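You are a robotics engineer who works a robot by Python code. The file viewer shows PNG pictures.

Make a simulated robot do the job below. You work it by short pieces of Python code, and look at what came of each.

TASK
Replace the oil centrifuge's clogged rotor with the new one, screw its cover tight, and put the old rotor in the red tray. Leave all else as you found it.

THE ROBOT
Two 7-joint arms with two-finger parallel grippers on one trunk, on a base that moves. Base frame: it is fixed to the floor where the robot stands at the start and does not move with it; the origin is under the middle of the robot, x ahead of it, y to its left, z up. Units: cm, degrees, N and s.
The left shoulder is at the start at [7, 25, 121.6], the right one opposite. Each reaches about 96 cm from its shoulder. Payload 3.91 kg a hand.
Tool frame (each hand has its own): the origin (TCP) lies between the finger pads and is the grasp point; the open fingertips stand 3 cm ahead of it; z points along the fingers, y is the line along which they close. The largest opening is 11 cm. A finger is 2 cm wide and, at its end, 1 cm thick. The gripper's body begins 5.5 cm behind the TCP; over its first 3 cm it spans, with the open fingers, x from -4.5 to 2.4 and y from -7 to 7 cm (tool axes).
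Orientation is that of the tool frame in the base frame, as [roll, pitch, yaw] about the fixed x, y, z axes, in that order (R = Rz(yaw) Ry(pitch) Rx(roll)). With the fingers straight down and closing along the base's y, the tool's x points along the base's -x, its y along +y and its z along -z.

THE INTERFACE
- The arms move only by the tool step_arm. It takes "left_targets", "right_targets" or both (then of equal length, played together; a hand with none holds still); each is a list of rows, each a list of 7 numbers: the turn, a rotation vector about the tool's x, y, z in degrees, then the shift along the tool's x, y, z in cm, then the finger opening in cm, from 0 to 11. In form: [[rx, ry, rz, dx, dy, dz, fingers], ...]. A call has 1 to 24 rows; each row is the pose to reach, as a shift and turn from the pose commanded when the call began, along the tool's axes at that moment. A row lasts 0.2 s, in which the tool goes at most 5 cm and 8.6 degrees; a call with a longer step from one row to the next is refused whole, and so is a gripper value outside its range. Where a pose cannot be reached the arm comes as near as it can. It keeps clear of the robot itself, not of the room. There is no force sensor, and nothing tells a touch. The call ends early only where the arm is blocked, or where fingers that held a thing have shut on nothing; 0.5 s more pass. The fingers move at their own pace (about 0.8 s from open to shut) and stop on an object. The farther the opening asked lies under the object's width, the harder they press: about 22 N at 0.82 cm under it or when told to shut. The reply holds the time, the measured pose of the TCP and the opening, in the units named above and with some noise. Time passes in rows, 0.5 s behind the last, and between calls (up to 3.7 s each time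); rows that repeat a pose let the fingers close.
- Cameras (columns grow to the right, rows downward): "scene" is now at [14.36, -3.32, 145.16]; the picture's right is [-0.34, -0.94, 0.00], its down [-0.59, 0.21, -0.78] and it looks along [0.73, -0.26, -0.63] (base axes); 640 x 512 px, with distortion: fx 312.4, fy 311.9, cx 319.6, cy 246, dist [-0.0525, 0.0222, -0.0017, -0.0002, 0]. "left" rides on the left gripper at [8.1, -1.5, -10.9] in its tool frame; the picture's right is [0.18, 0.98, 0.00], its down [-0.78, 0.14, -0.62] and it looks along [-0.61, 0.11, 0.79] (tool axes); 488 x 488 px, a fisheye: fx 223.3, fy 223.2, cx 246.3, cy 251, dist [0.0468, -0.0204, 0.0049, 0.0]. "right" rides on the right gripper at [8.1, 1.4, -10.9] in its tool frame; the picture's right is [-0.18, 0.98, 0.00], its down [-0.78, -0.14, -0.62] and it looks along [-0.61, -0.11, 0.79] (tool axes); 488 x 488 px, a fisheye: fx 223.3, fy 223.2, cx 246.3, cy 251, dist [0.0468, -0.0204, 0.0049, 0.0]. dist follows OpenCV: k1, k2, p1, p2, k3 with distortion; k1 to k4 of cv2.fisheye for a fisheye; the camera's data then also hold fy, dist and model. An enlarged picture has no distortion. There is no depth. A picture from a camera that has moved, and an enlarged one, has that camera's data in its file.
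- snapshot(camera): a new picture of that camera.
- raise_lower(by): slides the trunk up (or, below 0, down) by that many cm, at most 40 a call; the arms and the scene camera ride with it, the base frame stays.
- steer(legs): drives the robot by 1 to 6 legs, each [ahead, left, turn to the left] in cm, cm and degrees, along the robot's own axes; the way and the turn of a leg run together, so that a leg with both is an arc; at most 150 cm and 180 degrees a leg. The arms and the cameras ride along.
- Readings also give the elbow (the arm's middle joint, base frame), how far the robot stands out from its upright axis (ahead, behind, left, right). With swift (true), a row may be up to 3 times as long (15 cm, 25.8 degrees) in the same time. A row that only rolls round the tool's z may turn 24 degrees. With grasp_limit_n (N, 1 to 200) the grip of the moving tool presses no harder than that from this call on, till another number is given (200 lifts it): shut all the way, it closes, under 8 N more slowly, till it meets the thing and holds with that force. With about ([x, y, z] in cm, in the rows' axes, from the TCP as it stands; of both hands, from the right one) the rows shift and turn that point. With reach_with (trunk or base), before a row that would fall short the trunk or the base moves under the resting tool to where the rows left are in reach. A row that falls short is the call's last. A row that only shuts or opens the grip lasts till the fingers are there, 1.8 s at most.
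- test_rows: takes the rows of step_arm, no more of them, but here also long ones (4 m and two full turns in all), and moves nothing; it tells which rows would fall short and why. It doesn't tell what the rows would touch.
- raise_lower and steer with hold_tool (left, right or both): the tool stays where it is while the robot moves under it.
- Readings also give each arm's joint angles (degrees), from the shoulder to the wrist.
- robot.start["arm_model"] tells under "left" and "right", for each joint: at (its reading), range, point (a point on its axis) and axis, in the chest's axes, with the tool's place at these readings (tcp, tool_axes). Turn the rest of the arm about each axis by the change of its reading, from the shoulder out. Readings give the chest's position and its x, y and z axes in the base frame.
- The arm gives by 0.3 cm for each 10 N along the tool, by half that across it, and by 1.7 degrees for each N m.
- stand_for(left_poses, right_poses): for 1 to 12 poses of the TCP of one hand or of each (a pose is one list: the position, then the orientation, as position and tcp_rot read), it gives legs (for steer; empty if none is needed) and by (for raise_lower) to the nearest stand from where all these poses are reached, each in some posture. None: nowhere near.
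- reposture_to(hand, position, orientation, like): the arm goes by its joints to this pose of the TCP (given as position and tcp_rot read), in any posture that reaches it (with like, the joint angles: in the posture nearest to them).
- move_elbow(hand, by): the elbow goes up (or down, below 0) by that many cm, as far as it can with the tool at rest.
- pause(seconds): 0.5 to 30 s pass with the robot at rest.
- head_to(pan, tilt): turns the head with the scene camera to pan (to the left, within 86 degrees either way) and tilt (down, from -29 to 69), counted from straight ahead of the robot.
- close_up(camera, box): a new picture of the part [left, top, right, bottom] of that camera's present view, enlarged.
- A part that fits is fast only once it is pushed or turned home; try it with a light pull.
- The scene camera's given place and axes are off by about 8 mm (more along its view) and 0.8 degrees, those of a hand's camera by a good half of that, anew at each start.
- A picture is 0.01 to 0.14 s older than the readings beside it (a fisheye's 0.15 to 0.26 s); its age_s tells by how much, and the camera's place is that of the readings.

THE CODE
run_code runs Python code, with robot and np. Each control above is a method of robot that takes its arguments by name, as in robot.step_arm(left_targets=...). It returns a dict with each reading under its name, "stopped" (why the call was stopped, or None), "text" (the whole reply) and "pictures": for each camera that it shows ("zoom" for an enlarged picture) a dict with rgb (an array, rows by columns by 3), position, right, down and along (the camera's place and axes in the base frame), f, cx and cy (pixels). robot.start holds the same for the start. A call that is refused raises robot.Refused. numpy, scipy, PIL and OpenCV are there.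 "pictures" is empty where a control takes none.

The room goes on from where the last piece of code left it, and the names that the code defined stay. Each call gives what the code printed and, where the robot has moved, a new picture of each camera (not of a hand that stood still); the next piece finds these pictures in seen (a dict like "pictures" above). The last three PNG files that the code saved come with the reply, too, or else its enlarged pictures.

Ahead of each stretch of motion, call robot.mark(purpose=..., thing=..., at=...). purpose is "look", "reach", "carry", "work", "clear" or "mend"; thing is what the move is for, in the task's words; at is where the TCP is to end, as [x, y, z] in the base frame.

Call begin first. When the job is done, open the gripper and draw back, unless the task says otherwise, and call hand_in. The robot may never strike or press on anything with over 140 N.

Request:
begin()

```text
The code runs in /workdir/runs/start0.
time_s: 0.0
left_position: [56.38, 4.66, 114.88]
left_tcp_rot: [179.9, -0.1, -179.9]
left_grip_width: 11.02
left_joint angles: [96.1, 23.3, -79.4, 96.3, -82.9, 102.3, -105.7]
left_elbow: [44.56, 38.97, 125.88]
right_position: [42.46, -39.24, 118.36]
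right_tcp_rot: [179.9, -0.1, -180.0]
right_grip_width: 11.02
right_joint angles: [-7.7, 118.9, 19.1, 121.7, -60.5, 83.1, -143.2]
right_elbow: [11.61, -59.67, 140.83]
trunk travel left (down, up): [-65.1, 28.9]
robot x, y, heading: [0.12, 0.27, 0.1]
stands out: [61.2, 29.0, 46.1, 68.6]
chest position: [0.45, -0.11, 121.54]
chest axes: [[1.0, 0.0, -0.0034], [0.0, 1.0, 0.0012], [0.0034, -0.0012, 1.0]]
head pan, tilt: [-19.6, 38.6]
at 0 s; pictures: scene, right, left
```

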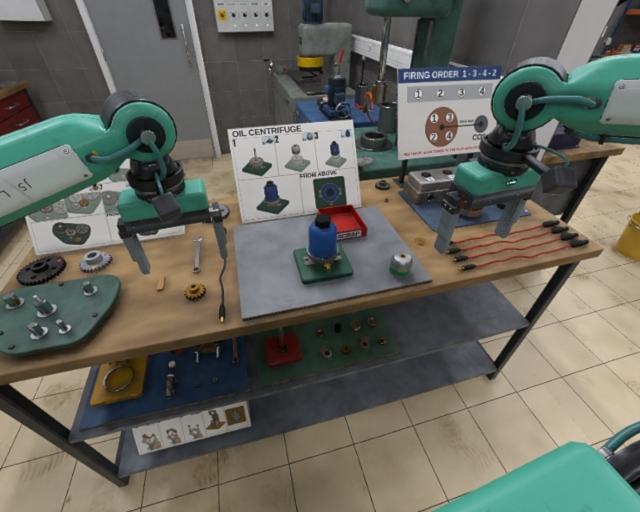

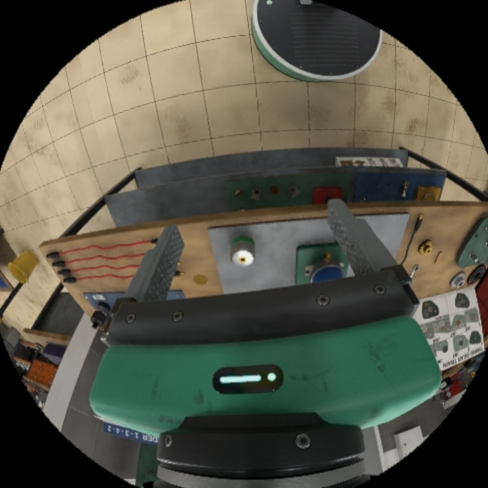

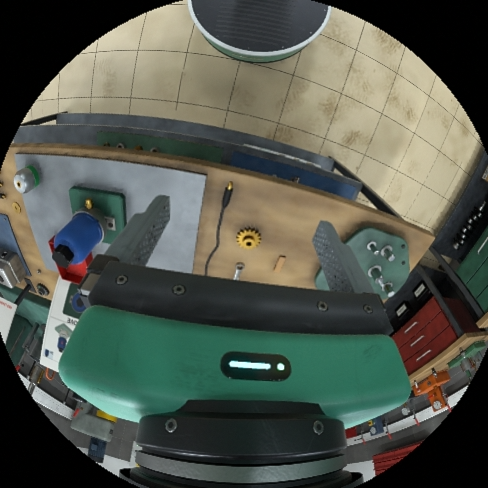

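```python
from PIL import Image
import cv2
def save(p,name): Image.fromarray(p['rgb']).save(name)
print(robot.start.keys())
z1=robot.close_up(camera='scene',box=[220,112,370,232])['pictures']['zoom']; save(z1,'a.png')
z2=robot.close_up(camera='scene',box=[280,195,380,295])['pictures']['zoom']; save(z2,'b.png')
z3=robot.close_up(camera='scene',box=[365,230,435,300])['pictures']['zoom']; save(z3,'c.png')
print({k:(v if k!='rgb' else v.shape) for k,v in z1.items()})
print(robot.start['arm_model'])
```

```text
dict_keys(['stopped', 'text', 'time_s', 'left_position', 'left_tcp_rot', 'left_grip_width', 'left_joint angles', 'left_elbow', 'right_position', 'right_tcp_rot', 'right_grip_width', 'right_joint angles', 'right_elbow', 'trunk travel left (down, up)', 'robot x, y, heading', 'stands out', 'chest position', 'chest axes', 'head pan, tilt', 'pictures', 'arm_model'])
{'position': array([ 14.36,  -3.32, 145.16]), 'right': array([-0.3351, -0.9422,  0.    ]), 'down': array([-0.591 ,  0.2102, -0.7788]), 'along': array([ 0.7337, -0.261 , -0.6273]), 'f': 1315.1, 'cx': 425.1, 'cy': 571.1, 'age_s': 0.077, 'rgb': (512, 640, 3)}
{'left': {'at': [96.13, 23.29, -79.35, 96.33, -82.95, 102.25, -105.68], 'range': [[-66.0, 170.0], [-23.0, 147.0], [-147.0, 147.0], [2.0, 144.0], [-164.0, 164.0], [-115.0, 115.0], [-172.0, 172.0]], 'point': [[6.59, 17.58, 0.03], [6.59, 25.14, 0.03], [17.54, 29.89, 1.23], [43.84, 39.16, 4.51], [48.85, 28.61, 7.3], [55.46, 4.95, 12.72], [55.5, 4.94, 7.22]], 'axis': [[0.0, -1.0, 0.0012], [-0.1101, 0.0012, 0.9939], [-0.9129, -0.3956, -0.1007], [0.1809, -0.1709, -0.9686], [-0.263, 0.9405, -0.215], [0.9627, 0.2704, 0.0053], [-0.0058, 0.0013, 1.0]], 'slides': [False, False, False, False, False, False, False], 'tcp': [55.57, 4.92, -6.28], 'tool_axes': [[-1.0, -0.0002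, -0.0058], [-0.0002, 1.0, -0.0013], [0.0058, -0.0013, -1.0]]}, 'right': {'at': [-7.74, 118.89, 19.11, 121.74, -60.52, 83.09, -143.21], 'range': [[-66.0, 170.0], [-23.0, 147.0], [-147.0, 147.0], [2.0, 144.0], [-164.0, 164.0], [-115.0, 115.0], [-172.0, 172.0]], 'point': [[6.59, -17.3, 0.08], [6.59, -24.86, 0.09], [7.35, -35.36, 5.85], [11.08, -59.54, 19.61], [21.62, -53.81, 19.21], [41.63, -38.84, 16.28], [41.66, -38.85, 10.78]], 'axis': [[0.0, -1.0, 0.0012], [-0.9913, 0.0002, 0.1313], [0.0635, -0.8749, 0.48], [-0.2159, 0.4576, 0.8625], [0.7952, 0.595, -0.1166], [-0.5995, 0.8004, -0.0042], [0.0055, -0.0011, -1.0]], 'slides': [False, False, False, False, False, False, False], 'tcp': [41.74, -38.86, -2.72], 'tool_axes': [[-1.0, -0.0007, -0.0055], [-0.0007, 1.0, -0.0011], [0.0055, -0.0011, -1.0]]}}
at 0 s; pictures: a.png, b.png, c.png
```

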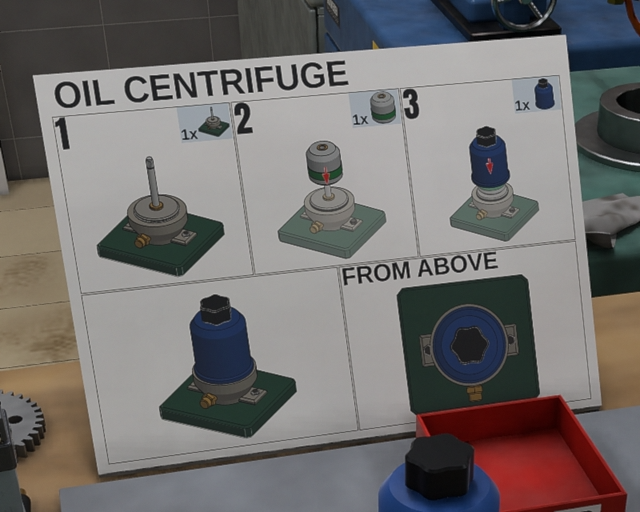

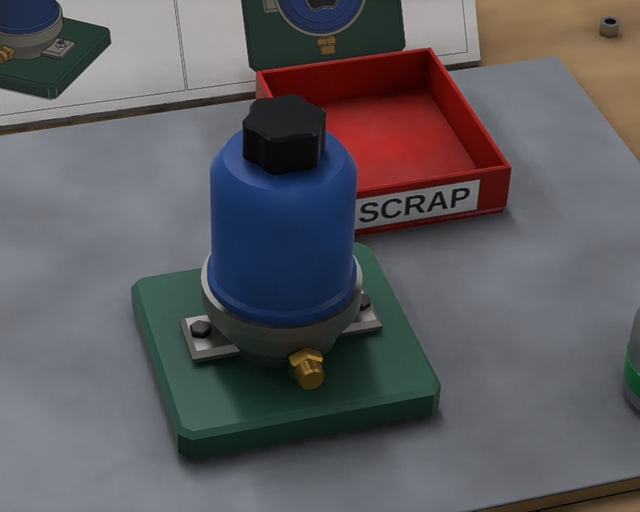

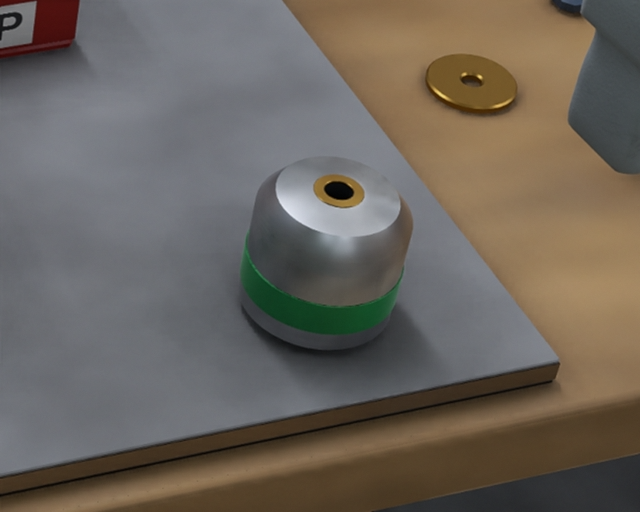

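```python
z4=robot.close_up(camera='scene',box=[232,130,362,185])['pictures']['zoom']; save(z4,'a.png')
zr=robot.close_up(camera='right',box=[200,200,370,310])['pictures']['zoom']; save(zr,'b.png')
zl=robot.close_up(camera='left',box=[0,150,150,300])['pictures']['zoom']; save(zl,'c.png')
for z in (zr,zl):print({k:(v if k!='rgb' else v.shape) for k,v in z.items()})
for c,z in robot.start['pictures'].items():print(c,{k:(v if k!='rgb' else v.shape) for k,v in z.items()})
```

```text
{'position': array([ 34.43, -37.76, 129.32]), 'right': array([0.1787, 0.9839, 0.0013]), 'down': array([ 0.7763, -0.1418,  0.6142]), 'along': array([ 0.6045, -0.1088, -0.7891]), 'f': 581.9, 'cx': 124.6, 'cy': 231.5, 'age_s': 0.251, 'rgb': (488, 488, 3)}
{'position': array([ 48.25,   3.2 , 125.71]), 'right': array([-1.775e-01,  9.842e-01,  4.000e-04]), 'down': array([0.7754, 0.1396, 0.6157]), 'along': array([ 0.6059,  0.1096, -0.788 ]), 'f': 194.0, 'cx': 415.8, 'cy': 415.8, 'age_s': 0.219, 'rgb': (488, 488, 3)}
scene {'position': array([ 14.36,  -3.32, 145.16]), 'right': array([-0.3351, -0.9422,  0.    ]), 'down': array([-0.591 ,  0.2102, -0.7788]), 'along': array([ 0.7337, -0.261 , -0.6273]), 'f': 312.4, 'cx': 319.6, 'cy': 246.0, 'fy': 311.9, 'dist': array([-0.0525,  0.0222, -0.0017, -0.0002,  0.    ]), 'model': 'radial', 'age_s': 0.077, 'rgb': (512, 640, 3)}
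right {'position': array([ 34.43, -37.76, 129.32]), 'right': array([0.1787, 0.9839, 0.0013]), 'down': array([ 0.7763, -0.1418,  0.6142]), 'along': array([ 0.6045, -0.1088, -0.7891]), 'f': 223.3, 'cx': 246.3, 'cy': 251.0, 'fy': 223.2, 'dist': array([ 0.0468, -0.0204,  0.0049,  0.    ]), 'model': 'fisheye', 'age_s': 0.251, 'rgb': (488, 488, 3)}
left {'position': array([ 48.25,   3.2 , 125.71]), 'right': array([-1.775e-01,  9.842e-01,  4.000e-04]), 'down': array([0.7754, 0.1396, 0.6157]), 'along': array([ 0.6059,  0.1096, -0.788 ]), 'f': 223.3, 'cx': 246.3, 'cy': 251.0, 'fy': 223.2, 'dist': array([ 0.0468, -0.0204,  0.0049,  0.    ]), 'model': 'fisheye', 'age_s': 0.219, 'rgb': (488, 488, 3)}
at 0 s; pictures: a.png, b.png, c.png
```

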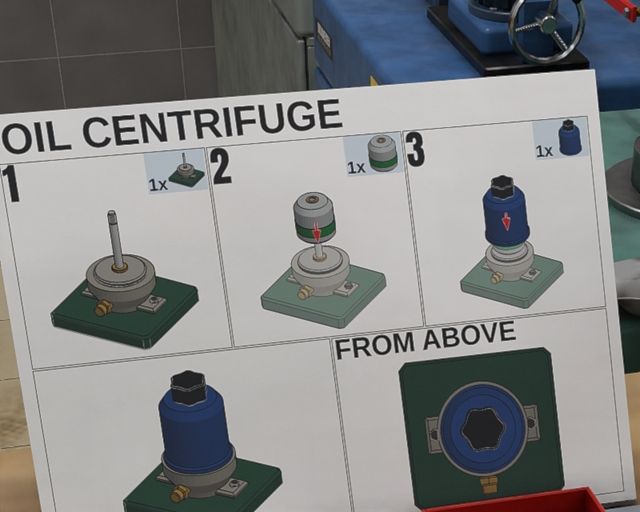

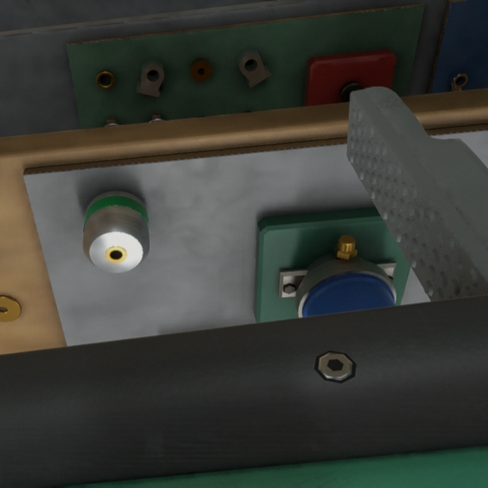

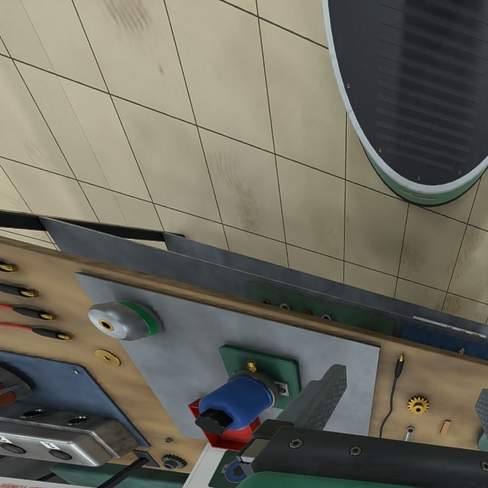

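```python
from scipy.spatial.transform import Rotation as Rot
from scipy.optimize import least_squares
def ray(p,u,v):
    if 'model' in p:
        K=np.array([[p['f'],0,p['cx']],[0,p['fy'],p['cy']],[0,0,1]])
        pt=np.array([[[u,v]]],float)
        if p['model']=='fisheye': x,y=cv2.fisheye.undistortPoints(pt,K,np.array(p['dist'],float))[0,0]
        else: x,y=cv2.undistortPoints(pt,K,np.array(p['dist'],float))[0,0]
    else: x,y=(u-p['cx'])/p['f'],(v-p['cy'])/p['f']
    d=x*np.array(p['right'])+y*np.array(p['down'])+np.array(p['along'])
    return np.array(p['position'],float),d/np.linalg.norm(d)
def proj(p,X):
    X=np.atleast_2d(X)-p['position']
    c=np.stack([X@p['right'],X@p['down'],X@p['along']],1)
    if 'model' in p:
        K=np.array([[p['f'],0,p['cx']],[0,p['fy'],p['cy']],[0,0,1]])
        if p['model']=='fisheye': return cv2.fisheye.projectPoints(c[None],np.zeros(3),np.zeros(3),K,np.array(p['dist'],float))[0][0]
        return cv2.projectPoints(c,np.zeros(3),np.zeros(3),K,np.array(p['dist'],float))[0][:,0]
    return np.stack([p['cx']+p['f']*c[:,0]/c[:,2],p['cy']+p['f']*c[:,1]/c[:,2]],1)
def tri(*obs):
    A=np.zeros((3,3));b=np.zeros(3);rs=[]
    for p,u,v in obs:
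        o,d=ray(p,u,v);M=np.eye(3)-np.outer(d,d);A+=M;b+=M@o;rs.append((o,M))
    X=np.linalg.solve(A,b)
    return X.round(2),[round(float(np.linalg.norm(M@(X-o))),2) for o,M in rs]
def onz(p,u,v,z):
    o,d=ray(p,u,v);return (o+d*(z-o[2])/d[2]).round(2)
def zoom(cam,box,name=None):
    z=robot.close_up(camera=cam,box=[int(round(b)) for b in box])['pictures']['zoom']
    if name: save(z,name)
    return z
zl1=zoom('left',[45,180,135,285],'a.png')
zl2=zoom('left',[5,145,65,205],'b.png')
zr1=zoom('right',[285,230,355,295],'c.png')
```

```text
at 0 s; pictures: a.png, b.png, c.png
```

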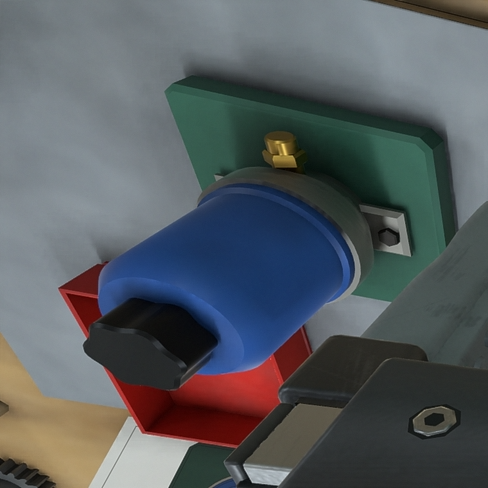

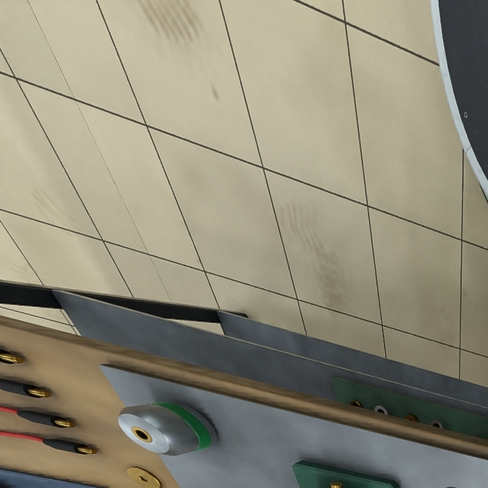

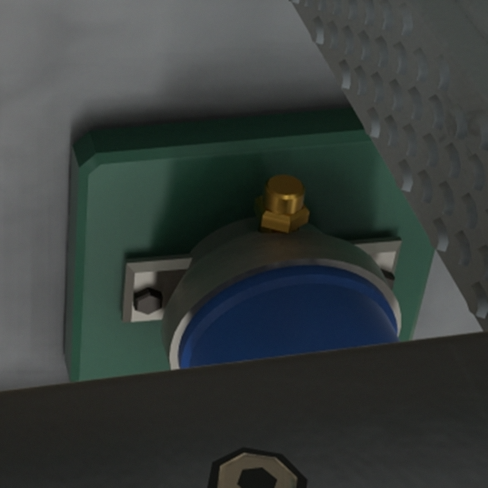

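```python
print('knob top',tri((z2,285,116),(zl1,133,357)))
print('bolt +y',tri((z2,201,327),(zl1,388,237)))
print('bolt -y',tri((z2,364,300),(zr1,147,302)))
print('nozzle',tri((z2,311,378),(zl1,279,137),(zr1,285,185)))
print('rotor top hole',tri((z3,339,190),(zr,116,254),(zl2,142,435)))
print('mat corner near right',tri((z3,558,363),(zr,25,174),(zl2,100,365)))
sc=robot.start['pictures']['scene']
print('mat corner near left',tri((sc,243,317),(zl,380,346)))
print('washer',tri((z3,471,79),(zr,3,309),(zl2,143,480)))
print('plate corner',tri((z2,440,385),(zr1,77,167),(zl1,165,92)))
print('tray top corner near right',tri((z2,511,168),(zl1,59,289)))
print('tray top corner far right',tri((z2,430,48),(zl1,142,432)))
```

```text
knob top (array([ 73.84, -25.4 , 102.66]), [0.22, 0.22])
bolt +y (array([ 73.98, -20.82,  90.45]), [0.27, 0.27])
bolt -y (array([ 72.97, -29.61,  90.95]), [0.01, 0.01])
nozzle (array([ 68.01, -24.7 ,  90.97]), [0.19, 0.21, 0.02])
rotor top hole (array([ 64.59, -43.94,  92.64]), [0.09, 0.1, 0.14])
mat corner near right (array([ 59.19, -50.91,  86.8 ]), [0.04, 0.09, 0.09])
mat corner near left (array([61.35, -1.59, 89.33]), [0.4, 0.4])
washer (array([ 75.31, -58.14,  86.11]), [0.08, 0.06, 0.05])
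plate corner (array([ 67.54, -31.66,  88.81]), [0.11, 0.07, 0.18])
tray top corner near right (array([ 81.99, -42.76,  90.08]), [0.13, 0.13])
tray top corner far right (array([ 95.96, -43.79,  90.04]), [0.22, 0.22])
at 0 s; pictures: none, as the robot has not moved
```

```python
zk=zoom('scene',[300,205,350,245],'a.png')
zc=zoom('scene',[305,172,355,212],'b.png')
zd=zoom('scene',[236,142,286,182],'c.png')
print(zk['f'],z2['f'],z3['f'])
print(robot.stand_for(left_poses=[[73.5,-25.3,103,180,0,180],[73.5,-25.3,116,180,0,180]],right_poses=[[73.5,-25.3,97,180,0,180],[89,-36,93,180,0,180],[64.6,-43.9,92,180,0,180]])['text'])
for n,(u,v) in dict(fl=(0,383),fm=(300,322),fr=(603,252)).items(): print(n,onz(sc,u,v,86))
for n,(u,v) in dict(nl=(243,317),nr=(432,280),fr=(379,206),fl=(234,226)).items(): print('mat',n,onz(sc,u,v,86.9))
for n,(u,v) in dict(nr=(511,168),fr=(430,48),fl=(256,71)).items(): print('tray',n,onz(z2,u,v,90.05))
```

```text
3982.2 1592.2 2262.3
legs: [[22.5, -15.0, 0.0]]
by: 0.0
fl [63.63 46.67 86.  ]
fm [ 58.49 -14.18  86.  ]
fr [  51.83 -107.81   86.  ]
mat nl [63.58 -1.9  86.9 ]
mat nr [ 59.06 -50.67  86.9 ]
mat fr [ 96.76 -54.99  86.9 ]
mat fl [101.54  -4.87  86.9 ]
tray nr [ 82.24 -42.9   90.05]
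tray fr [ 96.34 -43.96  90.05]
tray fl [ 97.51 -32.17  90.05]
at 0 s; pictures: scene, a.png, b.png, c.png
```

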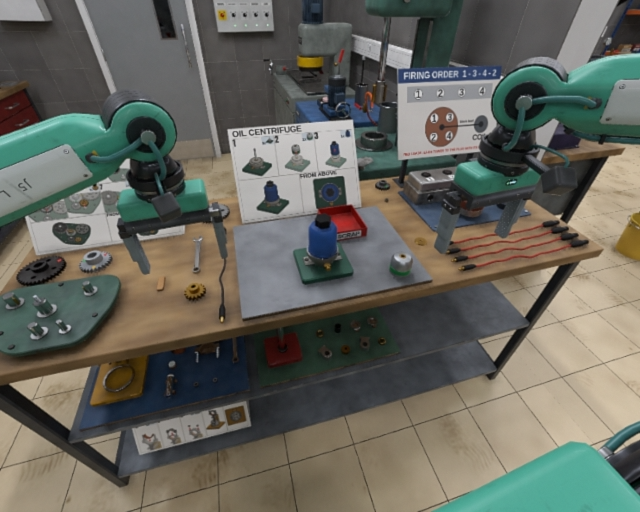

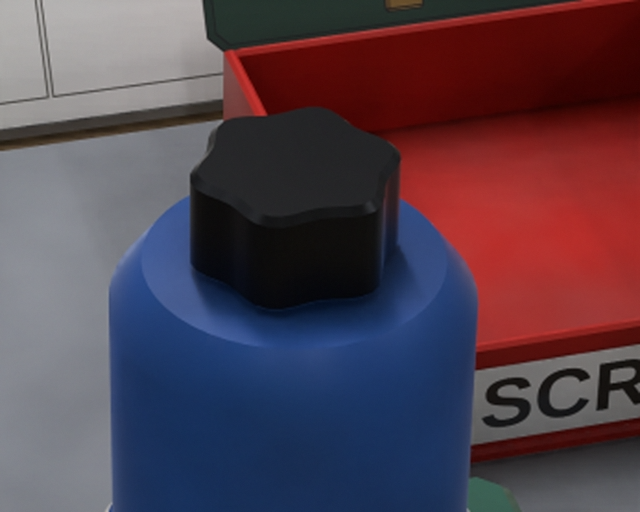

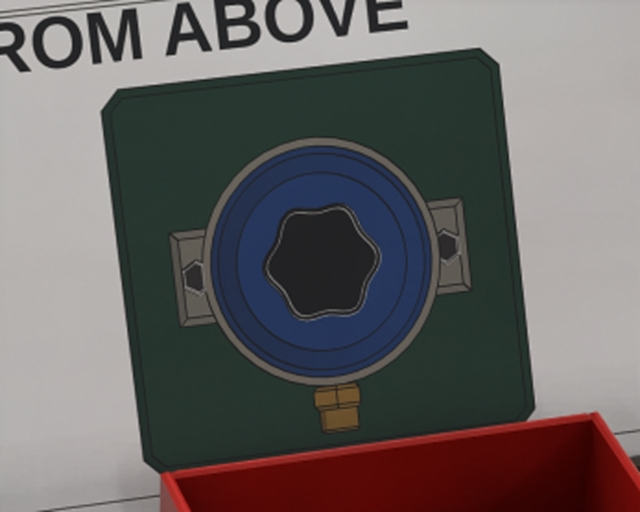

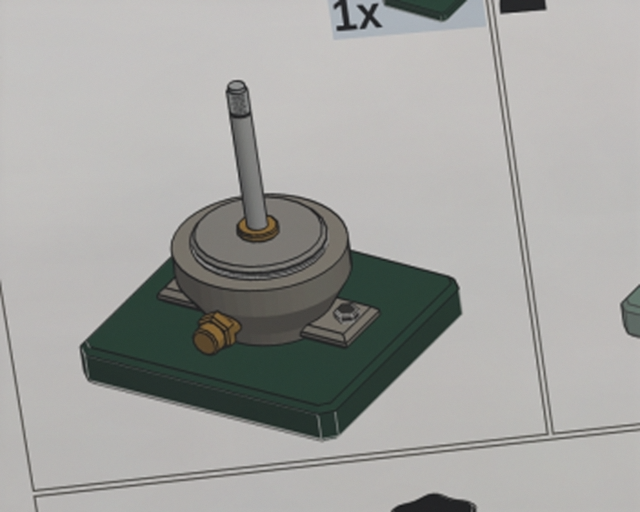

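```python
pts=np.array([onz(zk,u,v,102.55) for u,v in [(191,178),(225,119),(320,107),(400,152),(375,210),(270,224)]])
c=pts.mean(0);print(c)
for p in pts: d=p-c;print(np.degrees(np.arctan2(d[1],d[0])).round(1),np.hypot(d[0],d[1]).round(2))
D=np.linalg.norm(np.array([73.7,-25.3,98])-zk['position']);print('cover dia',366/zk['f']*D)
X=np.array([64.6,-43.9,90]);print('rotor dia',163/z3['f']*((X-z3['position'])@z3['along'])*0.97)
print(onz(z2,134,287,88.8),onz(z2,178,435,88.8),onz(z2,440,385,88.8),onz(z2,368,243,88.8))
# base radius from the hand camera
rp=robot.start['pictures']['right']
for zz in (0,10,20,30): print(zz,onz(rp,315,81,zz),onz(robot.start['pictures']['left'],262,62,zz))
# lower shelves
print('shelf corner',tri((sc,71,436),(rp,446,171)), tri((sc,528,325),(rp,107,196)),tri((sc,495,371),(rp,136,169)))
```

```text
[ 74.28333333 -25.575      102.55      ]
83.5 2.08
21.6 2.1
-32.8 2.08
-97.4 2.04
-156.4 2.13
145.9 2.08
cover dia 7.253490030056009
rotor dia 5.73469967067144
[ 80.56 -19.09  88.8 ] [ 68.76 -18.    88.8 ] [ 67.69 -31.76  88.8 ] [ 79.86 -32.78  88.8 ]
0 [27.7   0.62  0.  ] [26.31  7.21  0.  ]
10 [28.22 -2.35 10.  ] [28.06  6.9  10.  ]
20 [28.74 -5.32 20.  ] [29.8   6.58 20.  ]
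30 [29.26 -8.29 30.  ] [31.55  6.26 30.  ]
shelf corner (array([67.71, 51.57, 48.89]), [1.23, 1.23]) (array([  56.52, -105.32,   45.53]), [0.01, 0.01]) (array([  55.48, -103.88,   12.87]), [0.79, 0.79])
at 0 s; pictures: none, as the robot has not moved
```

```python
robot.mark(purpose='reach',thing="oil centrifuge's cover",at=[73.4,-20.6,114.9])
r=robot.steer(legs=[[17,-25.3,0]])
print(r['text'])
```

```text
time_s: 2.2
left_position: [73.25, -20.66, 114.93]
left_tcp_rot: [180.0, 0.0, 180.0]
left_grip_width: 11.02
left_joint angles: [96.1, 23.5, -79.3, 96.5, -82.9, 102.3, -105.7]
left_elbow: [61.4, 13.38, 125.86]
right_position: [59.14, -64.44, 118.58]
right_tcp_rot: [-180.0, 0.0, 179.9]
right_grip_width: 11.02
right_joint angles: [-7.7, 119.0, 19.2, 121.9, -60.4, 83.1, -143.1]
right_elbow: [28.19, -85.16, 141.13]
trunk travel left (down, up): [-65.1, 28.9]
robot x, y, heading: [17.26, -25.36, -0.2]
stands out: [61.0, 29.0, 46.4, 68.3]
chest position: [17.16, -25.42, 121.68]
chest axes: [[1.0, -0.0028, -0.0024], [0.0028, 1.0, -0.0006], [0.0024, 0.0006, 1.0]]
head pan, tilt: [-19.6, 38.6]
at 2 s; pictures: scene, right, left
```

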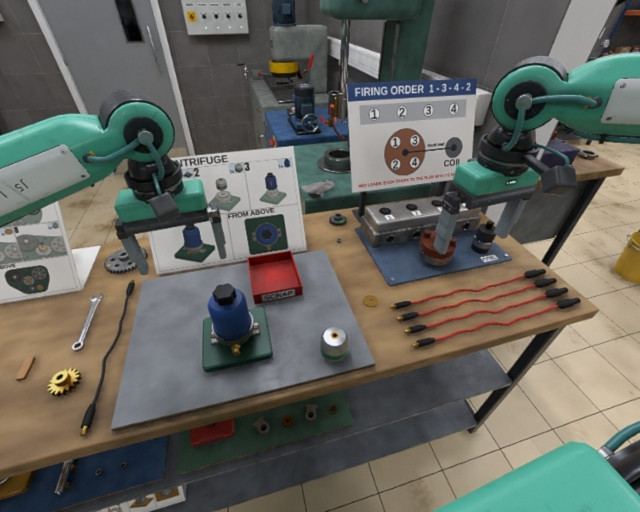

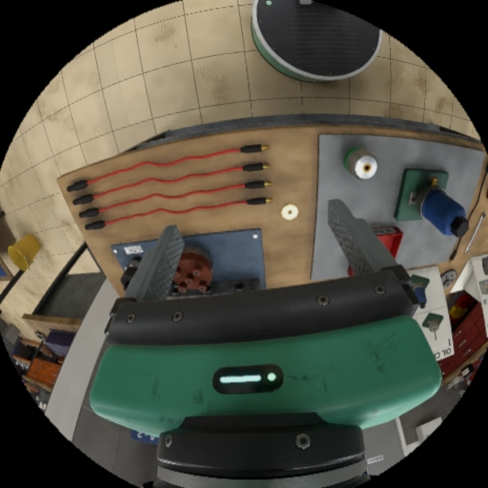

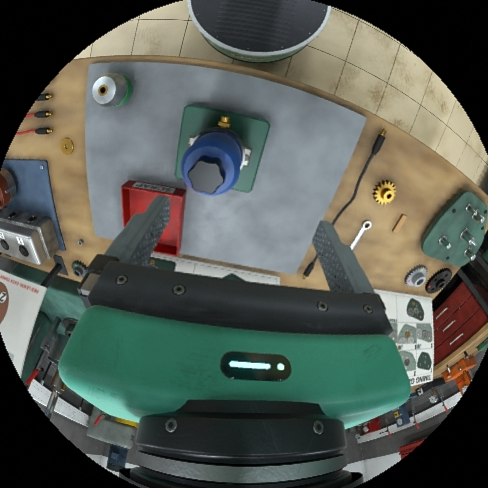

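```python
S1=dict(seen); r1=r
sA=zoom('scene',[180,275,305,375],'a.png')
lA=zoom('left',[170,95,280,205],'b.png')
rA=zoom('right',[390,160,475,245],'c.png')
```

```text
at 2 s; pictures: a.png, b.png, c.png
```

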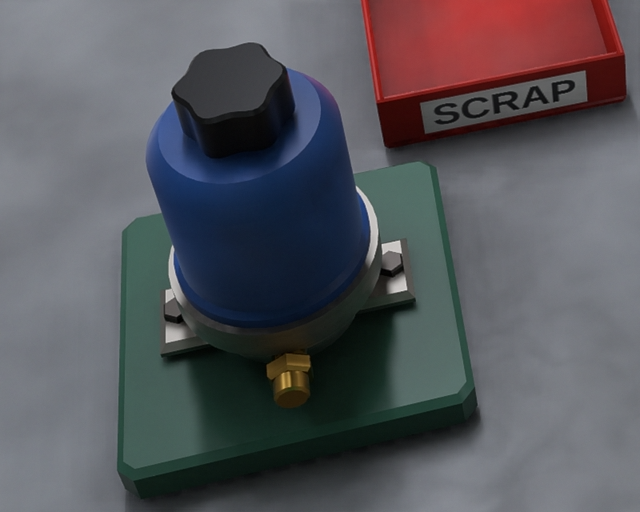

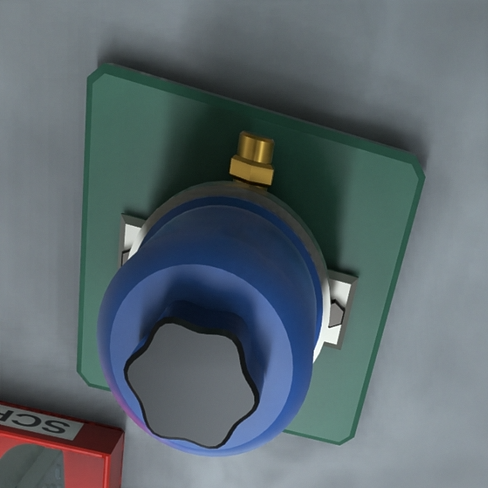

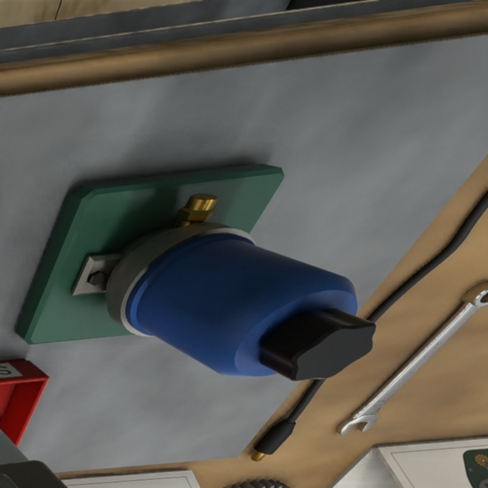

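```python
sB=zoom('scene',[295,290,395,370],'a.png')
lB=zoom('left',[55,60,150,160],'b.png')
rB=zoom('right',[275,125,385,230],'c.png')
```

```text
at 2 s; pictures: a.png, b.png, c.png
```

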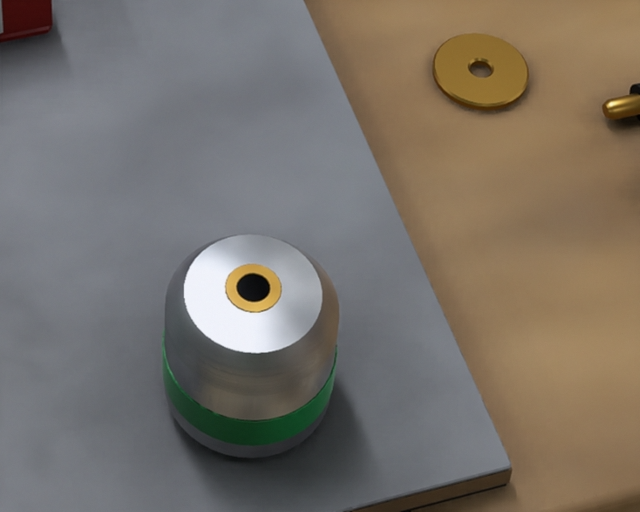

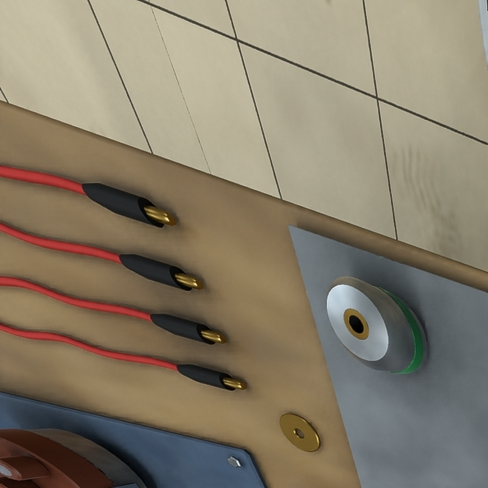

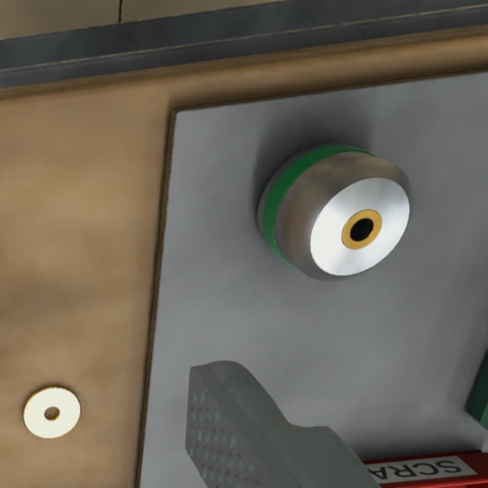

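```python
OBS={
'knob':[('s',z2,285,116),('s',zk,296,165),('l',zl1,133,357),('s',sA,230,83),('l',lA,191.5,384),('r',rA,335,352)],
'boltR':[('s',z2,364,300),('r',zr1,147,302),('s',sA,391,261),('r',rA,99,279)],
'boltL':[('s',z2,201,327),('l',zl1,388,237),('s',sA,173,308)],
'rotor':[('s',z3,339,190),('r',zr,116,254),('l',zl2,142,435),('s',sB,253,287.5),('l',lB,356,324),('r',rB,362,229)],
'matc':[('s',z3,558,363),('r',zr,25,174),('l',zl2,100,365),('s',sB,511,467),('l',lB,289,226),('r',rB,176,112)],
'washer':[('s',z3,471,79),('r',zr,3,309),('l',zl2,143,480),('s',sB,480.5,68),('l',lB,299,433),('r',rB,52,413)],
'trayNR':[('s',z2,511,168),('l',zl1,59,289),('s',sA,625,56)],
'trayNL':[('s',sA,378,102),('l',lA,110,456),('r',rA,48,378)],
}
CAL={k:np.zeros(6) for k in 'slr'}
def fix(p,c,cal=None):
    e=(cal or CAL)[c];q=dict(p)
    R=np.stack([p['right'],p['down'],p['along']],1)
    R2=R@Rot.from_rotvec(np.radians(e[3:])).as_matrix()
    q['position']=np.array(p['position'])+R@e[:3];q['right'],q['down'],q['along']=R2.T
    return q
def bundle(extra=None):
    global CAL,PTS
    names=list(OBS)
    x0=np.concatenate([np.zeros(18)]+[tri(*[(p,u,v) for c,p,u,v in OBS[n]])[0] for n in names])
    def res(x):
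        cal={k:x[6*i:6*i+6] for i,k in enumerate('slr')};out=[]
        for k,s in zip('slr',(1,.55,.55)): out+=list(cal[k]/(s*np.array([.45,.45,.7,.5,.5,.5])))
        P={}
        for i,n in enumerate(names):
            X=x[18+3*i:21+3*i];P[n]=X
            for c,p,u,v in OBS[n]:
                o,d=ray(fix(p,c,cal),u,v);w=X-o
                out+=list((w-d*(w@d))/(0.03+0.0008*np.linalg.norm(w)))
        if extra: out+=list(extra(cal,P))
        return np.array(out)
    s=least_squares(res,x0)
    CAL={k:s.x[6*i:6*i+6] for i,k in enumerate('slr')}
    sd=np.sqrt(np.diag(np.linalg.inv(s.jac.T@s.jac)))
    PTS={n:s.x[18+3*i:21+3*i] for i,n in enumerate(names)}
    print('cost',s.cost,len(s.fun))
    for k in CAL: print(k,CAL[k].round(2))
    for i,n in enumerate(names): print(n,PTS[n].round(2),sd[18+3*i:21+3*i].round(2),tri(*[(fix(p,c),u,v) for c,p,u,v in OBS[n]])[1])
bundle()
kz=PTS['knob'][2]
pts=np.array([onz(fix(lA,'l'),u,v,kz-0.1) for u,v in [(167,320),(237,335),(259,400),(217,449),(150,433),(123,369)]])
c=pts.mean(0);print(c)
for p in pts: d=p-c;print(np.degrees(np.arctan2(d[1],d[0])).round(1)%60,np.hypot(d[0],d[1]).round(2))
f=fix(sB,'s');rz=PTS['rotor'][2]
print('rotor dia',np.linalg.norm(onz(f,164,335,rz-2.3)-onz(f,339,330,rz-2.3)),'top',np.linalg.norm(onz(f,184,293,rz)-onz(f,322,293,rz)),'hole',np.linalg.norm(onz(f,237,287,rz)-onz(f,270,287,rz)))
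```

```text
cost 13.433703882245554 129
s [-0.09  0.12 -0.43  0.08 -0.07 -0.69]
l [-0.    0.04 -0.2  -0.16 -0.2  -0.2 ]
r [-0.03  0.    0.29 -0.21 -0.01 -0.37]
knob [ 73.46 -25.07 103.17] [0.22 0.19 0.25] [0.11, 0.08, 0.06, 0.07, 0.03, 0.08]
boltR [ 73.24 -29.57  90.86] [0.25 0.2  0.27] [0.05, 0.11, 0.07, 0.08]
boltL [ 73.77 -20.69  90.9 ] [0.26 0.22 0.29] [0.01, 0.06, 0.05]
rotor [ 64.49 -43.83  93.16] [0.23 0.19 0.25] [0.02, 0.07, 0.03, 0.02, 0.01, 0.05]
matc [ 59.21 -50.89  87.37] [0.24 0.19 0.25] [0.07, 0.08, 0.04, 0.03, 0.07, 0.02]
washer [ 75.11 -57.79  86.89] [0.24 0.2  0.27] [0.02, 0.06, 0.07, 0.05, 0.02, 0.06]
trayNR [ 81.53 -42.27  90.93] [0.28 0.23 0.3 ] [0.03, 0.02, 0.04]
trayNL [ 82.35 -30.44  90.92] [0.24 0.2  0.29] [0.08, 0.06, 0.02]
[ 73.58833333 -25.05       103.07      ]
25.19999999999999 1.98
25.599999999999994 2.11
28.299999999999997 2.05
25.8 2.09
24.6 2.12
25.900000000000006 2.09
rotor dia 5.627335070883908 top 4.32297351368245 hole 1.0373041983911935
at 2 s; pictures: none, as the robot has not moved
```

```python
from scipy.interpolate import PchipInterpolator
def Rz(yaw): return Rot.from_euler('xyz',[180,0,yaw],degrees=True)
last=r1
def meas(h,r=None):
    r=r or last
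    return np.array(r[h+'_position'],float),Rot.from_euler('xyz',r[h+'_tcp_rot'],degrees=True)
CMD={h:meas(h) for h in('left','right')}
ST={'left':[*CMD['left'][0],180,11],'right':[*CMD['right'][0],179.9,11]}   # x,y,z,yaw,grip
def rows_of(h,states):
    p0,R0=CMD[h];rows=[]
    for s in states:
        rv=(R0.inv()*Rz(s[3])).as_rotvec(degrees=True)
        rows.append([*map(float,rv),*map(float,R0.inv().apply(np.array(s[:3])-p0)),float(np.clip(s[4],0,11))])
    return rows
def path(h,wps,v=3.5,w=7.5,n=None):
    P=np.array([ST[h]]+[list(x) for x in wps],float)
    d=np.maximum(np.maximum(np.linalg.norm(np.diff(P[:,:3],axis=0),axis=1)/v,np.abs(np.diff(P[:,3]))/w),1e-2)
    t=np.r_[0,np.cumsum(d)];f=PchipInterpolator(t,P)
    n=n or max(2,int(np.ceil(t[-1]*1.15)))
    while True:
        u=np.arange(n+1)/n;a=0.25
        s=np.where(u<a,u*u/(2*a),np.where(u>1-a,(1-a)-(1-u)**2/(2*a),u-a/2))/(1-a)
        Q=f(s*t[-1]);dq=np.diff(Q,axis=0)
        if np.linalg.norm(dq[:,:3],axis=1).max()<4.9 and np.abs(dq[:,3]).max()<8.4: return [list(q) for q in Q[1:]]
        n+=1
def show(r,hs=('left','right')):
    print('t',r['time_s'],'stopped',r['stopped'])
    for h in hs: print(' ',h,r[h+'_position'],r[h+'_tcp_rot'],'grip',r[h+'_grip_width'],'j',r[h+'_joint angles'],'cmd',np.round(ST[h],2))
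def play(left=None,right=None,**kw):
    global last
    a={};S={'left':left,'right':right}
    for h in S:
        if S[h] is not None:a[h+'_targets']=rows_of(h,S[h])
    r=robot.step_arm(**a,**kw);last=r
    for h in S:
        if S[h] is not None:
            ST[h]=list(S[h][-1]);CMD[h]=(np.array(ST[h][:3]),Rz(ST[h][3]))
    show(r,[h for h in S if S[h] is not None])
    if r['stopped']: print(r['text'])
    return r
def test(h,states): print(robot.test_rows(**{h+'_targets':rows_of(h,states)})['text'])
AX=np.array([73.5,-25.07])
st=path('left',[[*AX,107.3,145.7,6.5]])
test('left',st)
robot.mark(purpose='reach',thing="oil centrifuge's cover",at=[*AX,104.4])
r=play(left=st)
l2=zoom('left',[160,130,330,300],'a.png')
s2=zoom('scene',[180,240,305,340],'b.png')
r2=zoom('right',[400,180,485,265],'c.png')
```

```text
every row is in reach
t 4.4 stopped None
  left [73.48, -25.11, 107.33] [179.9, 0.1, 145.5] grip 6.5 j [91.2, 18.7, -84.1, 95.0, -88.6, 96.0, -137.8] cmd [ 73.5  -25.07 107.3  145.7    6.5 ]
at 4 s; pictures: scene, left, a.png, b.png, c.png
```

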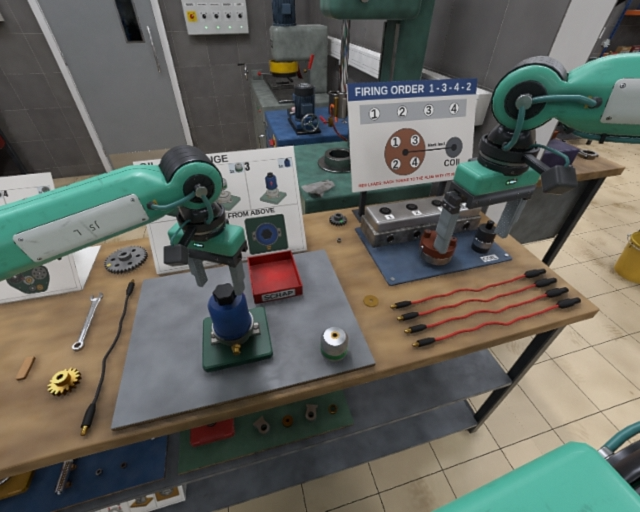

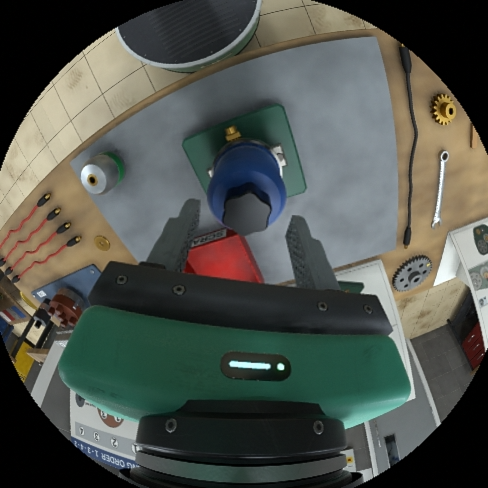

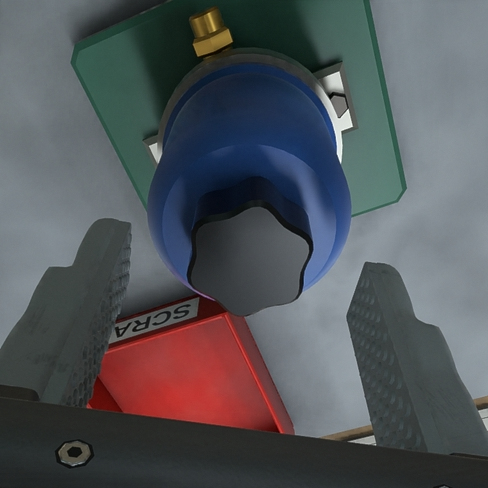

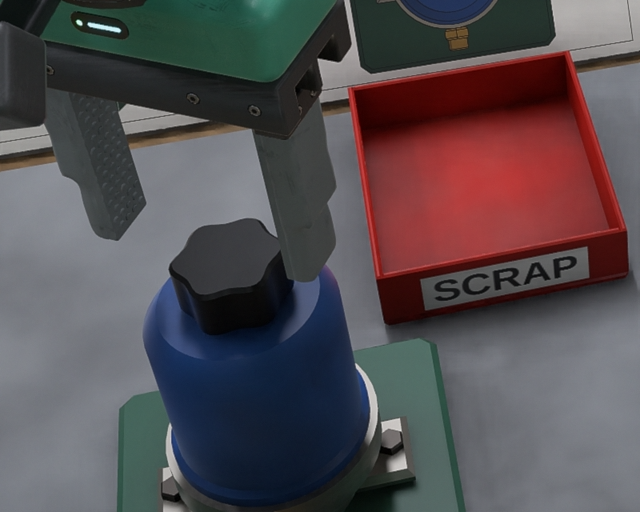

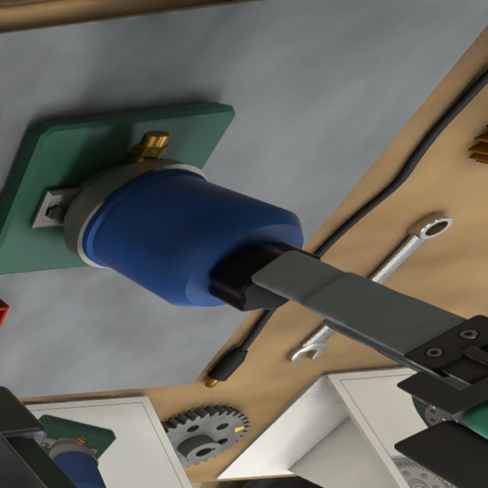

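```python
def draw(p,c,polys,name,scale=2):
    f=fix(p,c);im=cv2.resize(p['rgb'],None,fx=scale,fy=scale,interpolation=cv2.INTER_CUBIC)
    for P in polys:
        uv=(proj(f,np.array(P,float))+0.5)*scale-0.5
        cv2.polylines(im,[np.round(uv*16).astype(np.int32)],False,(255,255,0),1,cv2.LINE_AA,4)
    Image.fromarray(im).save(name)
def circ(c,r,n=60):
    a=np.linspace(0,2*np.pi,n);return np.array(c)+np.stack([r*np.cos(a),r*np.sin(a),0*a],1)
def fingers(h,r=None):
    r=r or last;p,R=meas(h,r);g=r[h+'_grip_width']/2
    return [p+R.apply([[-1,s*g,0],[-1,s*g,3],[1,s*g,3],[1,s*g,0]]) for s in(-1,1)]
kp=[(256,206),(309,243),(299,301),(244,317),(188,283),(197,226)]
pts=np.array([onz(fix(l2,'l'),u,v,kz) for u,v in kp]);print(pts.mean(0))
uv=proj(fix(l2,'l'),pts.mean(0))[0]
OBS['knob'].append(('l',l2,*uv))
pts=np.array([onz(fix(lA,'l'),u,v,kz) for u,v in [(168,323),(234,338),(255,399),(216,447),(152,431),(126,370)]]);print(pts.mean(0))
OBS['knob'][4]=('l',lA,*proj(fix(lA,'l'),pts.mean(0))[0])
OBS['boltL'].append(('l',l2,337.5,105))
bundle()
pl=fingers('left')+[circ(PTS['knob'],2.0),circ(PTS['knob']-[0,0,2],3.0)]
draw(l2,'l',pl,'a.png');draw(s2,'s',pl,'b.png');draw(r2,'r',pl,'c.png')
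```

```text
[ 73.61333333 -25.25333333 103.17      ]
[ 73.56       -25.04666667 103.17      ]
cost 15.802126210574887 135
s [ 0.01  0.11 -0.5   0.06  0.04 -0.77]
l [-0.12 -0.15 -0.4  -0.15 -0.23 -0.28]
r [-0.15 -0.02  0.1  -0.16 -0.12 -0.42]
knob [ 73.28 -25.25 103.24] [0.1  0.11 0.24] [0.1, 0.08, 0.08, 0.08, 0.04, 0.08, 0.02]
boltR [ 73.03 -29.77  90.94] [0.13 0.13 0.26] [0.05, 0.09, 0.06, 0.08]
boltL [ 73.59 -20.93  90.91] [0.13 0.11 0.26] [0.03, 0.06, 0.05, 0.03]
rotor [ 64.27 -44.01  93.28] [0.1  0.12 0.23] [0.02, 0.07, 0.03, 0.01, 0.02, 0.04]
matc [ 59.   -51.07  87.51] [0.1  0.13 0.24] [0.07, 0.07, 0.04, 0.03, 0.07, 0.02]
washer [ 74.89 -57.98  87.01] [0.11 0.14 0.25] [0.02, 0.07, 0.09, 0.05, 0.03, 0.06]
trayNR [ 81.33 -42.47  91.01] [0.18 0.16 0.29] [0.03, 0.03, 0.05]
trayNL [ 82.12 -30.65  90.99] [0.14 0.12 0.28] [0.09, 0.07, 0.02]
at 4 s; pictures: a.png, b.png, c.png
```

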